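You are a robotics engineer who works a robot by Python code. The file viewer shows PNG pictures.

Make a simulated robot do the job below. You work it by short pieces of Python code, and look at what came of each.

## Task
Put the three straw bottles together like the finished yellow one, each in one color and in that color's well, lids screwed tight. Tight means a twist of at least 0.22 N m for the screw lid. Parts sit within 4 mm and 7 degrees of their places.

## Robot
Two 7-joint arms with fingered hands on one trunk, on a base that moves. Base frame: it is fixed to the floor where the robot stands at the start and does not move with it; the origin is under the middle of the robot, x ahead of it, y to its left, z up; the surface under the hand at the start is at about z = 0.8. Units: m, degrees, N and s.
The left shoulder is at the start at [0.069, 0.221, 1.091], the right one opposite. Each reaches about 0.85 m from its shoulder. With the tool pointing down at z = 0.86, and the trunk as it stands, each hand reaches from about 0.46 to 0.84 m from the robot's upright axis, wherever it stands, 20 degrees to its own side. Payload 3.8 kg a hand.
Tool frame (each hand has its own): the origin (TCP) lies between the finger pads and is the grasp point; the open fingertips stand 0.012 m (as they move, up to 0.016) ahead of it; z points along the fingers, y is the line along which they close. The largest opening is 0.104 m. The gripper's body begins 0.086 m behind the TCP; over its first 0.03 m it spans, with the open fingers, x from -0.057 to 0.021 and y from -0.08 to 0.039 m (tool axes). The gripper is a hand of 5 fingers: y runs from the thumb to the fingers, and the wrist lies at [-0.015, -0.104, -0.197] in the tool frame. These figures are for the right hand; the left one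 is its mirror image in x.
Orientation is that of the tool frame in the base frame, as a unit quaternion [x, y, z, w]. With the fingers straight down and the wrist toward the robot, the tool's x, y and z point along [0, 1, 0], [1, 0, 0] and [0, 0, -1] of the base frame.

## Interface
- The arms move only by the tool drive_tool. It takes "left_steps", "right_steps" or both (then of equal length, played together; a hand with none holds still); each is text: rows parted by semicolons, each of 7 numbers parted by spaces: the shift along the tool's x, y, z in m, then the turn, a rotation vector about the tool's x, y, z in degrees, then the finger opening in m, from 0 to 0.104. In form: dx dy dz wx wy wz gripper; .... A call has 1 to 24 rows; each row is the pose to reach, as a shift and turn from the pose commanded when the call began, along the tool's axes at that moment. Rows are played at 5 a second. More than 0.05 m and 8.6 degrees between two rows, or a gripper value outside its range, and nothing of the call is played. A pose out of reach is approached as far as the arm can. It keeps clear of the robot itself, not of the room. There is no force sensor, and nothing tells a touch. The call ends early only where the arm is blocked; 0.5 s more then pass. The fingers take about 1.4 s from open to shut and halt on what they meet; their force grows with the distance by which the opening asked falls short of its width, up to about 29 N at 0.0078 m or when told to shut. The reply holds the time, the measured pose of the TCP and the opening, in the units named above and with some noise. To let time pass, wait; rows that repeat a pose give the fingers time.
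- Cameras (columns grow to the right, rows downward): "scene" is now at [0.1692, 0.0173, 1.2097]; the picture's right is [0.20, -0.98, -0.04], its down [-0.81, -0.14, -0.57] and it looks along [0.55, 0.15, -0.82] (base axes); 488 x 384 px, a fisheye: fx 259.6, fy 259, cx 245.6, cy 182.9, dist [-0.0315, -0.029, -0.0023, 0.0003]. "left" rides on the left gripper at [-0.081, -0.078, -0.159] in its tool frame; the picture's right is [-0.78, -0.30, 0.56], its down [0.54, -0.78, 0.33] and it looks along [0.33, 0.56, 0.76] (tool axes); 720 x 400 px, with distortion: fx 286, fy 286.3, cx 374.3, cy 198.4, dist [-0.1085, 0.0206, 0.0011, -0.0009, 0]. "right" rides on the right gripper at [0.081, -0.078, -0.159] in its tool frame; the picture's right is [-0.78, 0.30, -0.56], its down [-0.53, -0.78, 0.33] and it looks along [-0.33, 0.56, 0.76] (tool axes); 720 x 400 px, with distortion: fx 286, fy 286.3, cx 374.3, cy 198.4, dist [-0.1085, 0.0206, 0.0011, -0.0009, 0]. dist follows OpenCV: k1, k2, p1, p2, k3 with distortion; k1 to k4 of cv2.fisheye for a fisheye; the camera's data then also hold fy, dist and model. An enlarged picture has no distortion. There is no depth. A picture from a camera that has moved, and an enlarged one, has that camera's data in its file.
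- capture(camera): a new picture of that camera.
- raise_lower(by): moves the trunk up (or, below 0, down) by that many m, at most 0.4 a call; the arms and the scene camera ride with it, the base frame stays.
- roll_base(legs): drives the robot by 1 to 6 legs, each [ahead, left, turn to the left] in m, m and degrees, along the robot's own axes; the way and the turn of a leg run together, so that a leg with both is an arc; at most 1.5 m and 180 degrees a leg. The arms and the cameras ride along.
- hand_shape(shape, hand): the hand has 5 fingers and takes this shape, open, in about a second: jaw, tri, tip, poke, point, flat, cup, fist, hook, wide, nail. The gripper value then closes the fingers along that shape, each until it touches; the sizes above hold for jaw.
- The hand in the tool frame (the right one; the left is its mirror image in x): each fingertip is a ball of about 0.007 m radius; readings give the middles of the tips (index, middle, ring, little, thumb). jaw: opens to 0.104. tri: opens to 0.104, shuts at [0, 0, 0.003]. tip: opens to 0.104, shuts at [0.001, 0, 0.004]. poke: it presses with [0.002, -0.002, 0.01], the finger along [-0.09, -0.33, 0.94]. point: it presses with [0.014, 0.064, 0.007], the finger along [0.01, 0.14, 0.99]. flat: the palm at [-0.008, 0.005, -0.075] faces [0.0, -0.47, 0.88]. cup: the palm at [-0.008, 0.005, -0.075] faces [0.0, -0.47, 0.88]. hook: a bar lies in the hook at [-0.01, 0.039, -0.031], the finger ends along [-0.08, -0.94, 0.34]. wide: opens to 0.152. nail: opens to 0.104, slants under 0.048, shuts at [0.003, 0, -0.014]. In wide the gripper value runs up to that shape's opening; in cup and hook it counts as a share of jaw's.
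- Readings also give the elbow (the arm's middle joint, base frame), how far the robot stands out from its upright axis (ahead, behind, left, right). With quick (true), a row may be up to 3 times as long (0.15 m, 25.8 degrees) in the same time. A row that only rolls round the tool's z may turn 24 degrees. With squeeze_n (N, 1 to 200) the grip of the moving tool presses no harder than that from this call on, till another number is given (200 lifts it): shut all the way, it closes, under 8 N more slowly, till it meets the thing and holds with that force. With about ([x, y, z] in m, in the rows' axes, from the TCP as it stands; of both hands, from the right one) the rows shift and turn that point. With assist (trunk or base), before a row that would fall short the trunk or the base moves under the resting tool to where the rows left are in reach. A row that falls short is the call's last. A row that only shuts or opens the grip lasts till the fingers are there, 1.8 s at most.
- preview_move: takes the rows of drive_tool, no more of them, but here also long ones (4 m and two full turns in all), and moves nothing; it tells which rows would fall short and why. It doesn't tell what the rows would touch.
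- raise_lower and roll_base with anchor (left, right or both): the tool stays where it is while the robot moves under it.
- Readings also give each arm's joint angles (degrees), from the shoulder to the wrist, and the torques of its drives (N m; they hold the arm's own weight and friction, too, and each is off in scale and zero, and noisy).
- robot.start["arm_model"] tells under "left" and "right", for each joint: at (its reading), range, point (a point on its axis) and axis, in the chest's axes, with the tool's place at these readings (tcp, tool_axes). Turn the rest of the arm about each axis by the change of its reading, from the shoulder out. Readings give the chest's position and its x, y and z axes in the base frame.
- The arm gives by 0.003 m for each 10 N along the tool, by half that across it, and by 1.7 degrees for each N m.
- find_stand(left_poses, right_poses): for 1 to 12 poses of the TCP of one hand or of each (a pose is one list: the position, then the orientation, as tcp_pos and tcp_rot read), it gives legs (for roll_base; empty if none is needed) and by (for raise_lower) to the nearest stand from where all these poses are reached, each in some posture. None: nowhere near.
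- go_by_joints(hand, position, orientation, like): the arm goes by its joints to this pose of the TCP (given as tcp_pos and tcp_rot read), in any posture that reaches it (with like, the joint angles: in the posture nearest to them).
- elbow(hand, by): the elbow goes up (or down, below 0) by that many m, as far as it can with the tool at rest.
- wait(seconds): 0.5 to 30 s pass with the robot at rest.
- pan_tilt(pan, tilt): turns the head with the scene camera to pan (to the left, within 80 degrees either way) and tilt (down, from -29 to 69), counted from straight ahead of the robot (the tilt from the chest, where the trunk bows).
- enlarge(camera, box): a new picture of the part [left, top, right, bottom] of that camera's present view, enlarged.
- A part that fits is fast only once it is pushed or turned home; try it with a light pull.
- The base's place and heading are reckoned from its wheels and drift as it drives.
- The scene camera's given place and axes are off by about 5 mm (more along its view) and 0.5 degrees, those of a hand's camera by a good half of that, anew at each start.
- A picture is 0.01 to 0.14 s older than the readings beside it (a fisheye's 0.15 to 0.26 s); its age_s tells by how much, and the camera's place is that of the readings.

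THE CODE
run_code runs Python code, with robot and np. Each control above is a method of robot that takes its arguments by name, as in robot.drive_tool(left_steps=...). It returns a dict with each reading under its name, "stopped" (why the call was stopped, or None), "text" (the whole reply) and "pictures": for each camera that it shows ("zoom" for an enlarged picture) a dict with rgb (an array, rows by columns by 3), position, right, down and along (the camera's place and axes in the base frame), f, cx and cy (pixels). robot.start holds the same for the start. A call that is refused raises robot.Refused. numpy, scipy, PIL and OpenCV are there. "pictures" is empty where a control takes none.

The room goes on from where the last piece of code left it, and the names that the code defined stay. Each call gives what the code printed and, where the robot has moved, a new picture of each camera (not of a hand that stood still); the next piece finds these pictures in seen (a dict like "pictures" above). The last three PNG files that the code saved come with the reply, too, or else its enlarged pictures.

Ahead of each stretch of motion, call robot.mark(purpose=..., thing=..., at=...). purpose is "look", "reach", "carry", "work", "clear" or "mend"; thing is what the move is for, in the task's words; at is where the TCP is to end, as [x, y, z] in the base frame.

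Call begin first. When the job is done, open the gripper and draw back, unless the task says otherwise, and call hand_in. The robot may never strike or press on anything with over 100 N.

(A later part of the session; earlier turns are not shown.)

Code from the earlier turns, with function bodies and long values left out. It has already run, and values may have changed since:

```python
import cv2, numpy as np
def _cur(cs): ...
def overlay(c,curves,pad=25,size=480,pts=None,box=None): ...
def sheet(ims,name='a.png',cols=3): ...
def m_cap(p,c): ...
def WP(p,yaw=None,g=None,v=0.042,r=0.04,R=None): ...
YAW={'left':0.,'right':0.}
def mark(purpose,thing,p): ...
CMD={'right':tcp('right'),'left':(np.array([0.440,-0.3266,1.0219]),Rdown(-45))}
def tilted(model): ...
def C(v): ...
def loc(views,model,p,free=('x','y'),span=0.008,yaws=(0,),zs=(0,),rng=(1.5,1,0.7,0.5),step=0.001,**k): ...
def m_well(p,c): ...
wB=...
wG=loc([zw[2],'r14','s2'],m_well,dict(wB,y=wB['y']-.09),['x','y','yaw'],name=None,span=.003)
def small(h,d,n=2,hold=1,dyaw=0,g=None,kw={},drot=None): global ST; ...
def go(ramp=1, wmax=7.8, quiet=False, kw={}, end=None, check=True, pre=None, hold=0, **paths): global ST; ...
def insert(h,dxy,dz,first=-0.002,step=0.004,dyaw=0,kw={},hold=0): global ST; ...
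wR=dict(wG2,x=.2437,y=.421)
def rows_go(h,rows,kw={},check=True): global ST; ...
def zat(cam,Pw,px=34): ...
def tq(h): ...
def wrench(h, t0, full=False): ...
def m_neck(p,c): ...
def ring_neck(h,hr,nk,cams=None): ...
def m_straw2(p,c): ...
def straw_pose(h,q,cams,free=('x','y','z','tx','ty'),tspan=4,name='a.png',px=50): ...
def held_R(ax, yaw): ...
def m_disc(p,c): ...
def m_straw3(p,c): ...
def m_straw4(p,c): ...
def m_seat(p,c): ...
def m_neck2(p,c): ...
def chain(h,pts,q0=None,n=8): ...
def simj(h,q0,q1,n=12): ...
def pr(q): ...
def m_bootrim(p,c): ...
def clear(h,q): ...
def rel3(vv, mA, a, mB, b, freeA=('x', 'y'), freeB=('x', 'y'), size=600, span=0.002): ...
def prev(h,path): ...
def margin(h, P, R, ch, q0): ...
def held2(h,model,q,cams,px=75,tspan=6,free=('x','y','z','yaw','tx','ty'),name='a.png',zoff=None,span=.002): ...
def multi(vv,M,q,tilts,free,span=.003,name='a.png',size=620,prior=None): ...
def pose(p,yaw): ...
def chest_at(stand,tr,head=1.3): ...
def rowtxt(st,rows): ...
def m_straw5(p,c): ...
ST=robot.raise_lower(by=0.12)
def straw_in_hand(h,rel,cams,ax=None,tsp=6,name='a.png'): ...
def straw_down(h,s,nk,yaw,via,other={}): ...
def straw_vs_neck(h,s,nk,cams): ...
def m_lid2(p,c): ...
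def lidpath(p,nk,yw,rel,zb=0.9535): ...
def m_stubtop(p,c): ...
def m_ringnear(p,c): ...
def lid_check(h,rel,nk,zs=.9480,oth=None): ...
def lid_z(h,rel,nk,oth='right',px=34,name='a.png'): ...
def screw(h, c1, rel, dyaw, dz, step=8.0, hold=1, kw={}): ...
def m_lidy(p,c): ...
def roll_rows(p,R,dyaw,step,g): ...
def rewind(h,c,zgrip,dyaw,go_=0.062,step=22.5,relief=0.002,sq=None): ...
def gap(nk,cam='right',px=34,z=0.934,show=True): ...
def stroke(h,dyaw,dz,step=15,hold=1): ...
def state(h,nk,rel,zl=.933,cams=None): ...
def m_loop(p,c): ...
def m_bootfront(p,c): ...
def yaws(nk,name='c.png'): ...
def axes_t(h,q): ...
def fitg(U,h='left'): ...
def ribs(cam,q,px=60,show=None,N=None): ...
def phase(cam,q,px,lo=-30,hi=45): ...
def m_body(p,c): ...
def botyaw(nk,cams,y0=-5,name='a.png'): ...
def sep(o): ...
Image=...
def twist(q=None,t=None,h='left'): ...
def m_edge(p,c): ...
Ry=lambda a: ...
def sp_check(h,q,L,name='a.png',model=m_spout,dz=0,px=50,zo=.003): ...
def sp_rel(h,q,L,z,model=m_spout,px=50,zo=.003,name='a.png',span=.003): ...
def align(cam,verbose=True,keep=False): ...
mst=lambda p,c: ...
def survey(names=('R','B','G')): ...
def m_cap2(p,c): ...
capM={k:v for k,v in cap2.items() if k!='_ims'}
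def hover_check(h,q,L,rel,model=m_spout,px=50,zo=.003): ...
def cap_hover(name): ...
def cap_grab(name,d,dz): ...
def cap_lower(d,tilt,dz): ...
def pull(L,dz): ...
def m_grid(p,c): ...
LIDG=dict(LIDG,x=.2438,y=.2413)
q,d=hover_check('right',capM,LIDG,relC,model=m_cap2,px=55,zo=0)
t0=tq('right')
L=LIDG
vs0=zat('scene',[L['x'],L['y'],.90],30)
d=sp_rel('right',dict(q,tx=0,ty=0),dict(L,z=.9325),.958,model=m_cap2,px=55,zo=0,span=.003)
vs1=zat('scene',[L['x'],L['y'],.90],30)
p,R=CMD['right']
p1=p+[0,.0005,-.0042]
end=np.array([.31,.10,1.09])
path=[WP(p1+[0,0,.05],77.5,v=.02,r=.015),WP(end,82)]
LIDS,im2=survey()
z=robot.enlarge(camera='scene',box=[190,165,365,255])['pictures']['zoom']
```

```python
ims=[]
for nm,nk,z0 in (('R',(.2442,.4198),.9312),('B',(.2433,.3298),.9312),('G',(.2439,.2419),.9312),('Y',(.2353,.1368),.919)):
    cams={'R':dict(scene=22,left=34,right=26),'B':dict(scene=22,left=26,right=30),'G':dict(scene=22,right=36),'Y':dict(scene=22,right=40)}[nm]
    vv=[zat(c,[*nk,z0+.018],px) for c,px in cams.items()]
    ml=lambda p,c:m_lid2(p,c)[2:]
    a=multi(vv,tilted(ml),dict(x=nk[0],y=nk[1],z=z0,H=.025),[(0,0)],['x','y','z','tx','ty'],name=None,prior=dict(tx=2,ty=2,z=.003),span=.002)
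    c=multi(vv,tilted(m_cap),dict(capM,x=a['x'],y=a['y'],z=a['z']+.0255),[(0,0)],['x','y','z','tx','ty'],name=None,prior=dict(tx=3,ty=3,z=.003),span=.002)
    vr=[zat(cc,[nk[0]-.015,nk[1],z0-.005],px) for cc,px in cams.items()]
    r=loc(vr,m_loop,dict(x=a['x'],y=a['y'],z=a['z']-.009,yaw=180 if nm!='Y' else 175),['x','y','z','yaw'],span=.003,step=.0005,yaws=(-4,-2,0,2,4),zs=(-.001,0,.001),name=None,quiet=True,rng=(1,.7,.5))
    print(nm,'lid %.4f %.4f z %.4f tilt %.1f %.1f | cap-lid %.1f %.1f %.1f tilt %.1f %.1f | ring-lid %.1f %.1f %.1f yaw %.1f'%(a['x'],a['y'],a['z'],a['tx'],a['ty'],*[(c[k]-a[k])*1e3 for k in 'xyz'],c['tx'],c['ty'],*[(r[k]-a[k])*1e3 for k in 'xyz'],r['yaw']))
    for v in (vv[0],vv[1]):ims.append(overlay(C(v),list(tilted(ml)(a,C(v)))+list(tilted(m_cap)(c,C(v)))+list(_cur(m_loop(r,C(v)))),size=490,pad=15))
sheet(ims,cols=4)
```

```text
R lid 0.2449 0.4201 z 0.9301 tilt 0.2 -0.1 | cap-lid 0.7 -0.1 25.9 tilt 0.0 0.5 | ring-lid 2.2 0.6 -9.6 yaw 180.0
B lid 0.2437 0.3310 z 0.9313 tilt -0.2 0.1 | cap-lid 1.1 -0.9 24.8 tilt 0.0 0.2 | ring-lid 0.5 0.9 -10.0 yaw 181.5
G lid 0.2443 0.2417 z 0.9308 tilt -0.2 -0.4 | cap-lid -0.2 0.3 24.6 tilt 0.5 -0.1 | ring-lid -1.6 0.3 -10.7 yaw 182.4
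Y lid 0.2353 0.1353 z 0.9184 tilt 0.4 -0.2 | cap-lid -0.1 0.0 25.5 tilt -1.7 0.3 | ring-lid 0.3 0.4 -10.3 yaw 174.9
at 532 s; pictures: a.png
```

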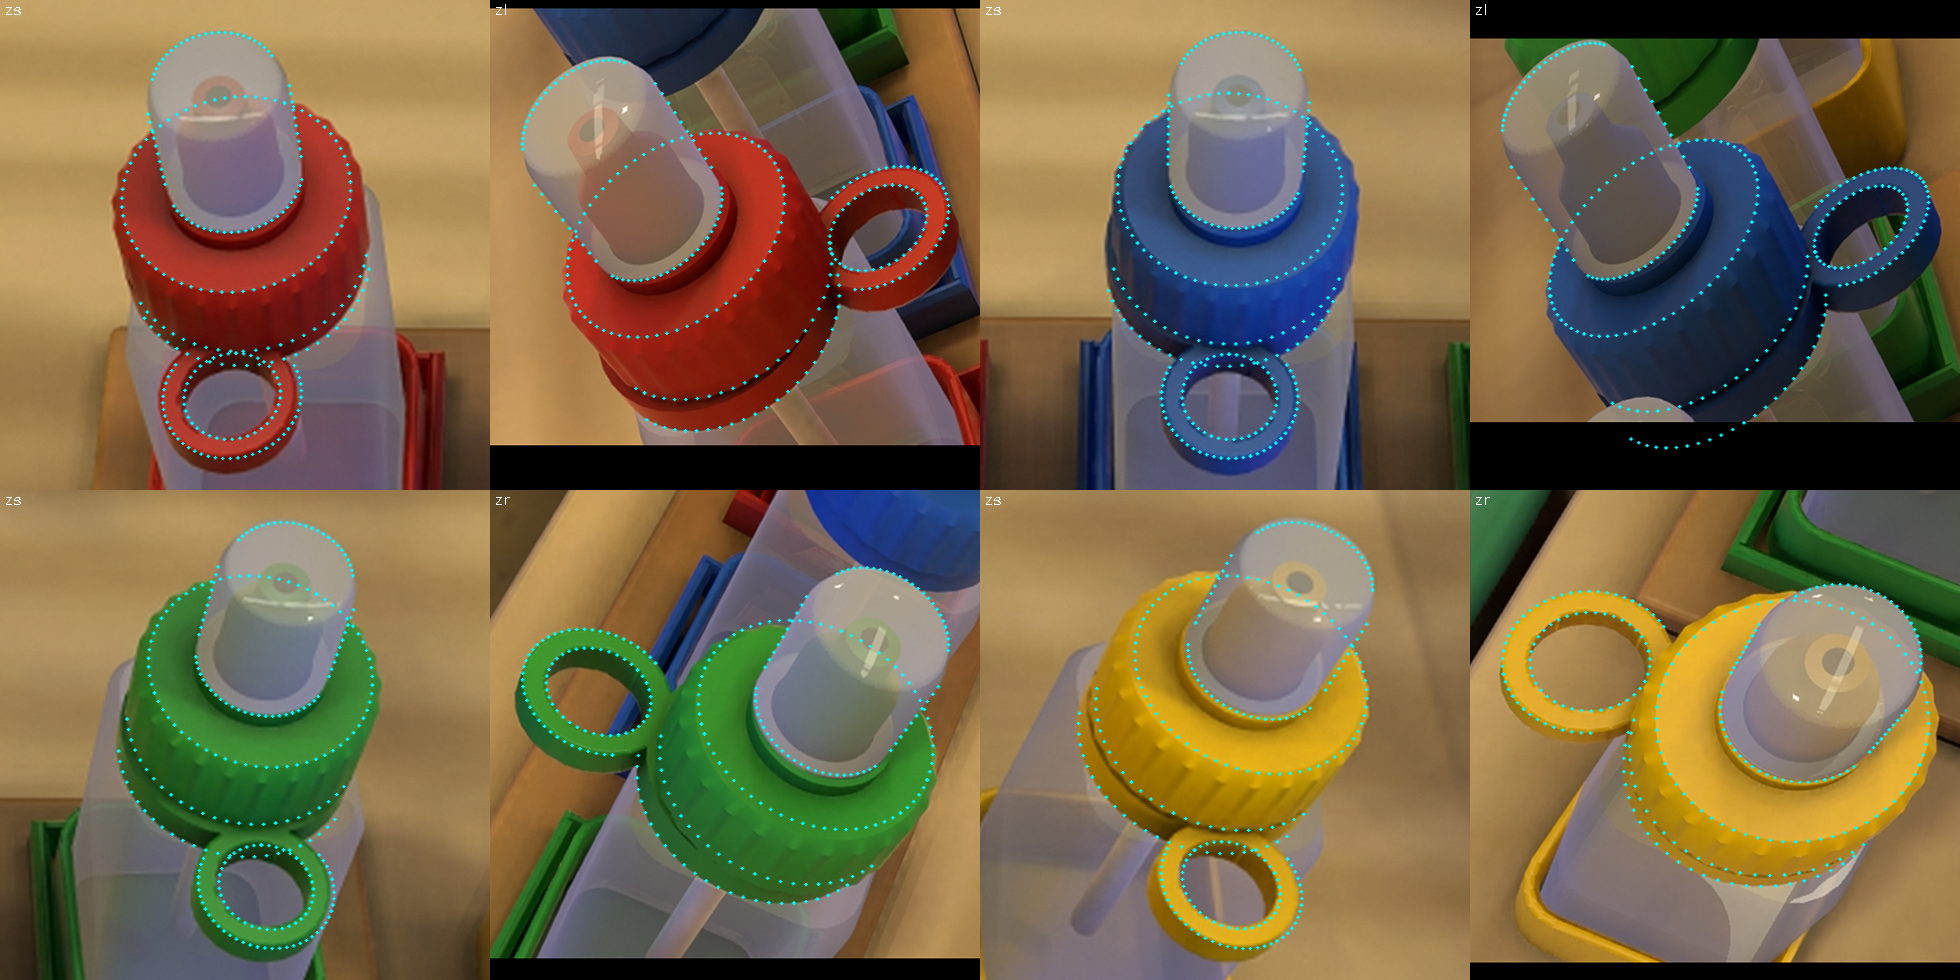

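```python
ims=[];LP={'R':(.2449,.4201,.2471,.4207),'B':(.2437,.3310,.2442,.3319),'G':(.2443,.2417,.2427,.2420)}
for nm,w,cams in(('R',wR,dict(scene=26,left=36)),('B',wB,dict(scene=26)),('G',wG,dict(scene=26,right=40))):
    w={k:v for k,v in w.items() if k!='_ims'}
    vv=[zat(c,[w['x'],w['y'],.82],px) for c,px in cams.items()]
    f=loc(vv,m_well,w,['x','y'],span=.0015,step=.0005,name=None,quiet=True,rng=(.7,.5),size=480);ims+=f['_ims']
    l=LP[nm];print(nm,'well %.4f %.4f | lid-well %.1f %.1f | ring-well %.1f %.1f'%(f['x'],f['y'],(l[0]-f['x'])*1e3,(l[1]-f['y'])*1e3,(l[2]-f['x'])*1e3,(l[3]-f['y'])*1e3))
sheet(ims,cols=3)
```

```text
R well 0.2435 0.4204 | lid-well 1.4 -0.3 | ring-well 3.6 0.3
B well 0.2435 0.3302 | lid-well 0.2 0.8 | ring-well 0.7 1.7
G well 0.2433 0.2412 | lid-well 1.0 0.5 | ring-well -0.6 0.8
at 532 s; pictures: a.png
```

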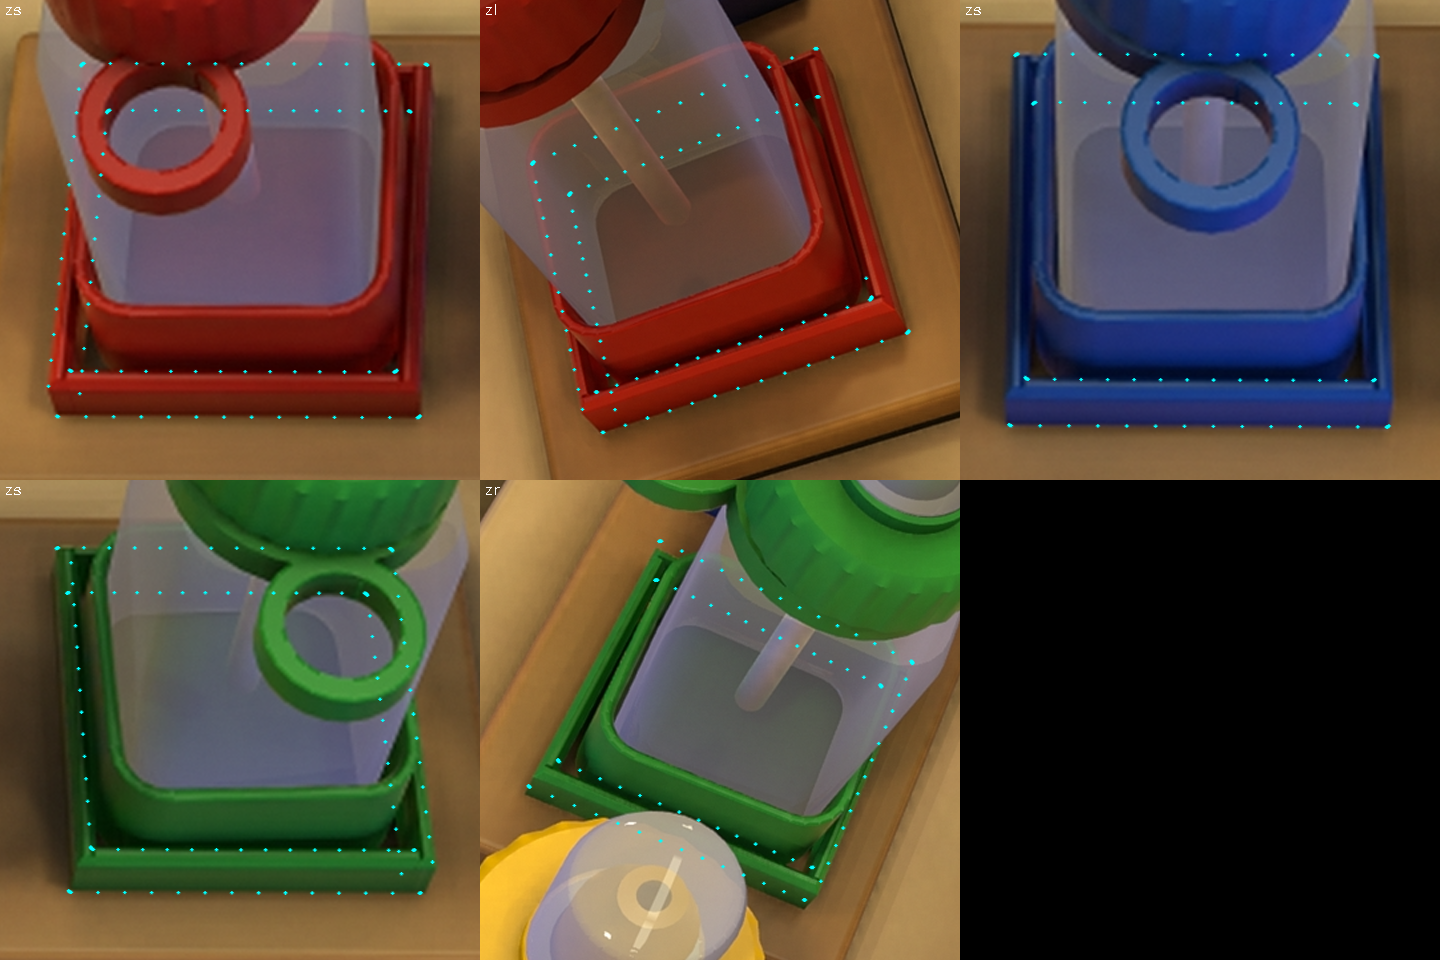

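Request:
hand_in()

```text
Handed in.
```

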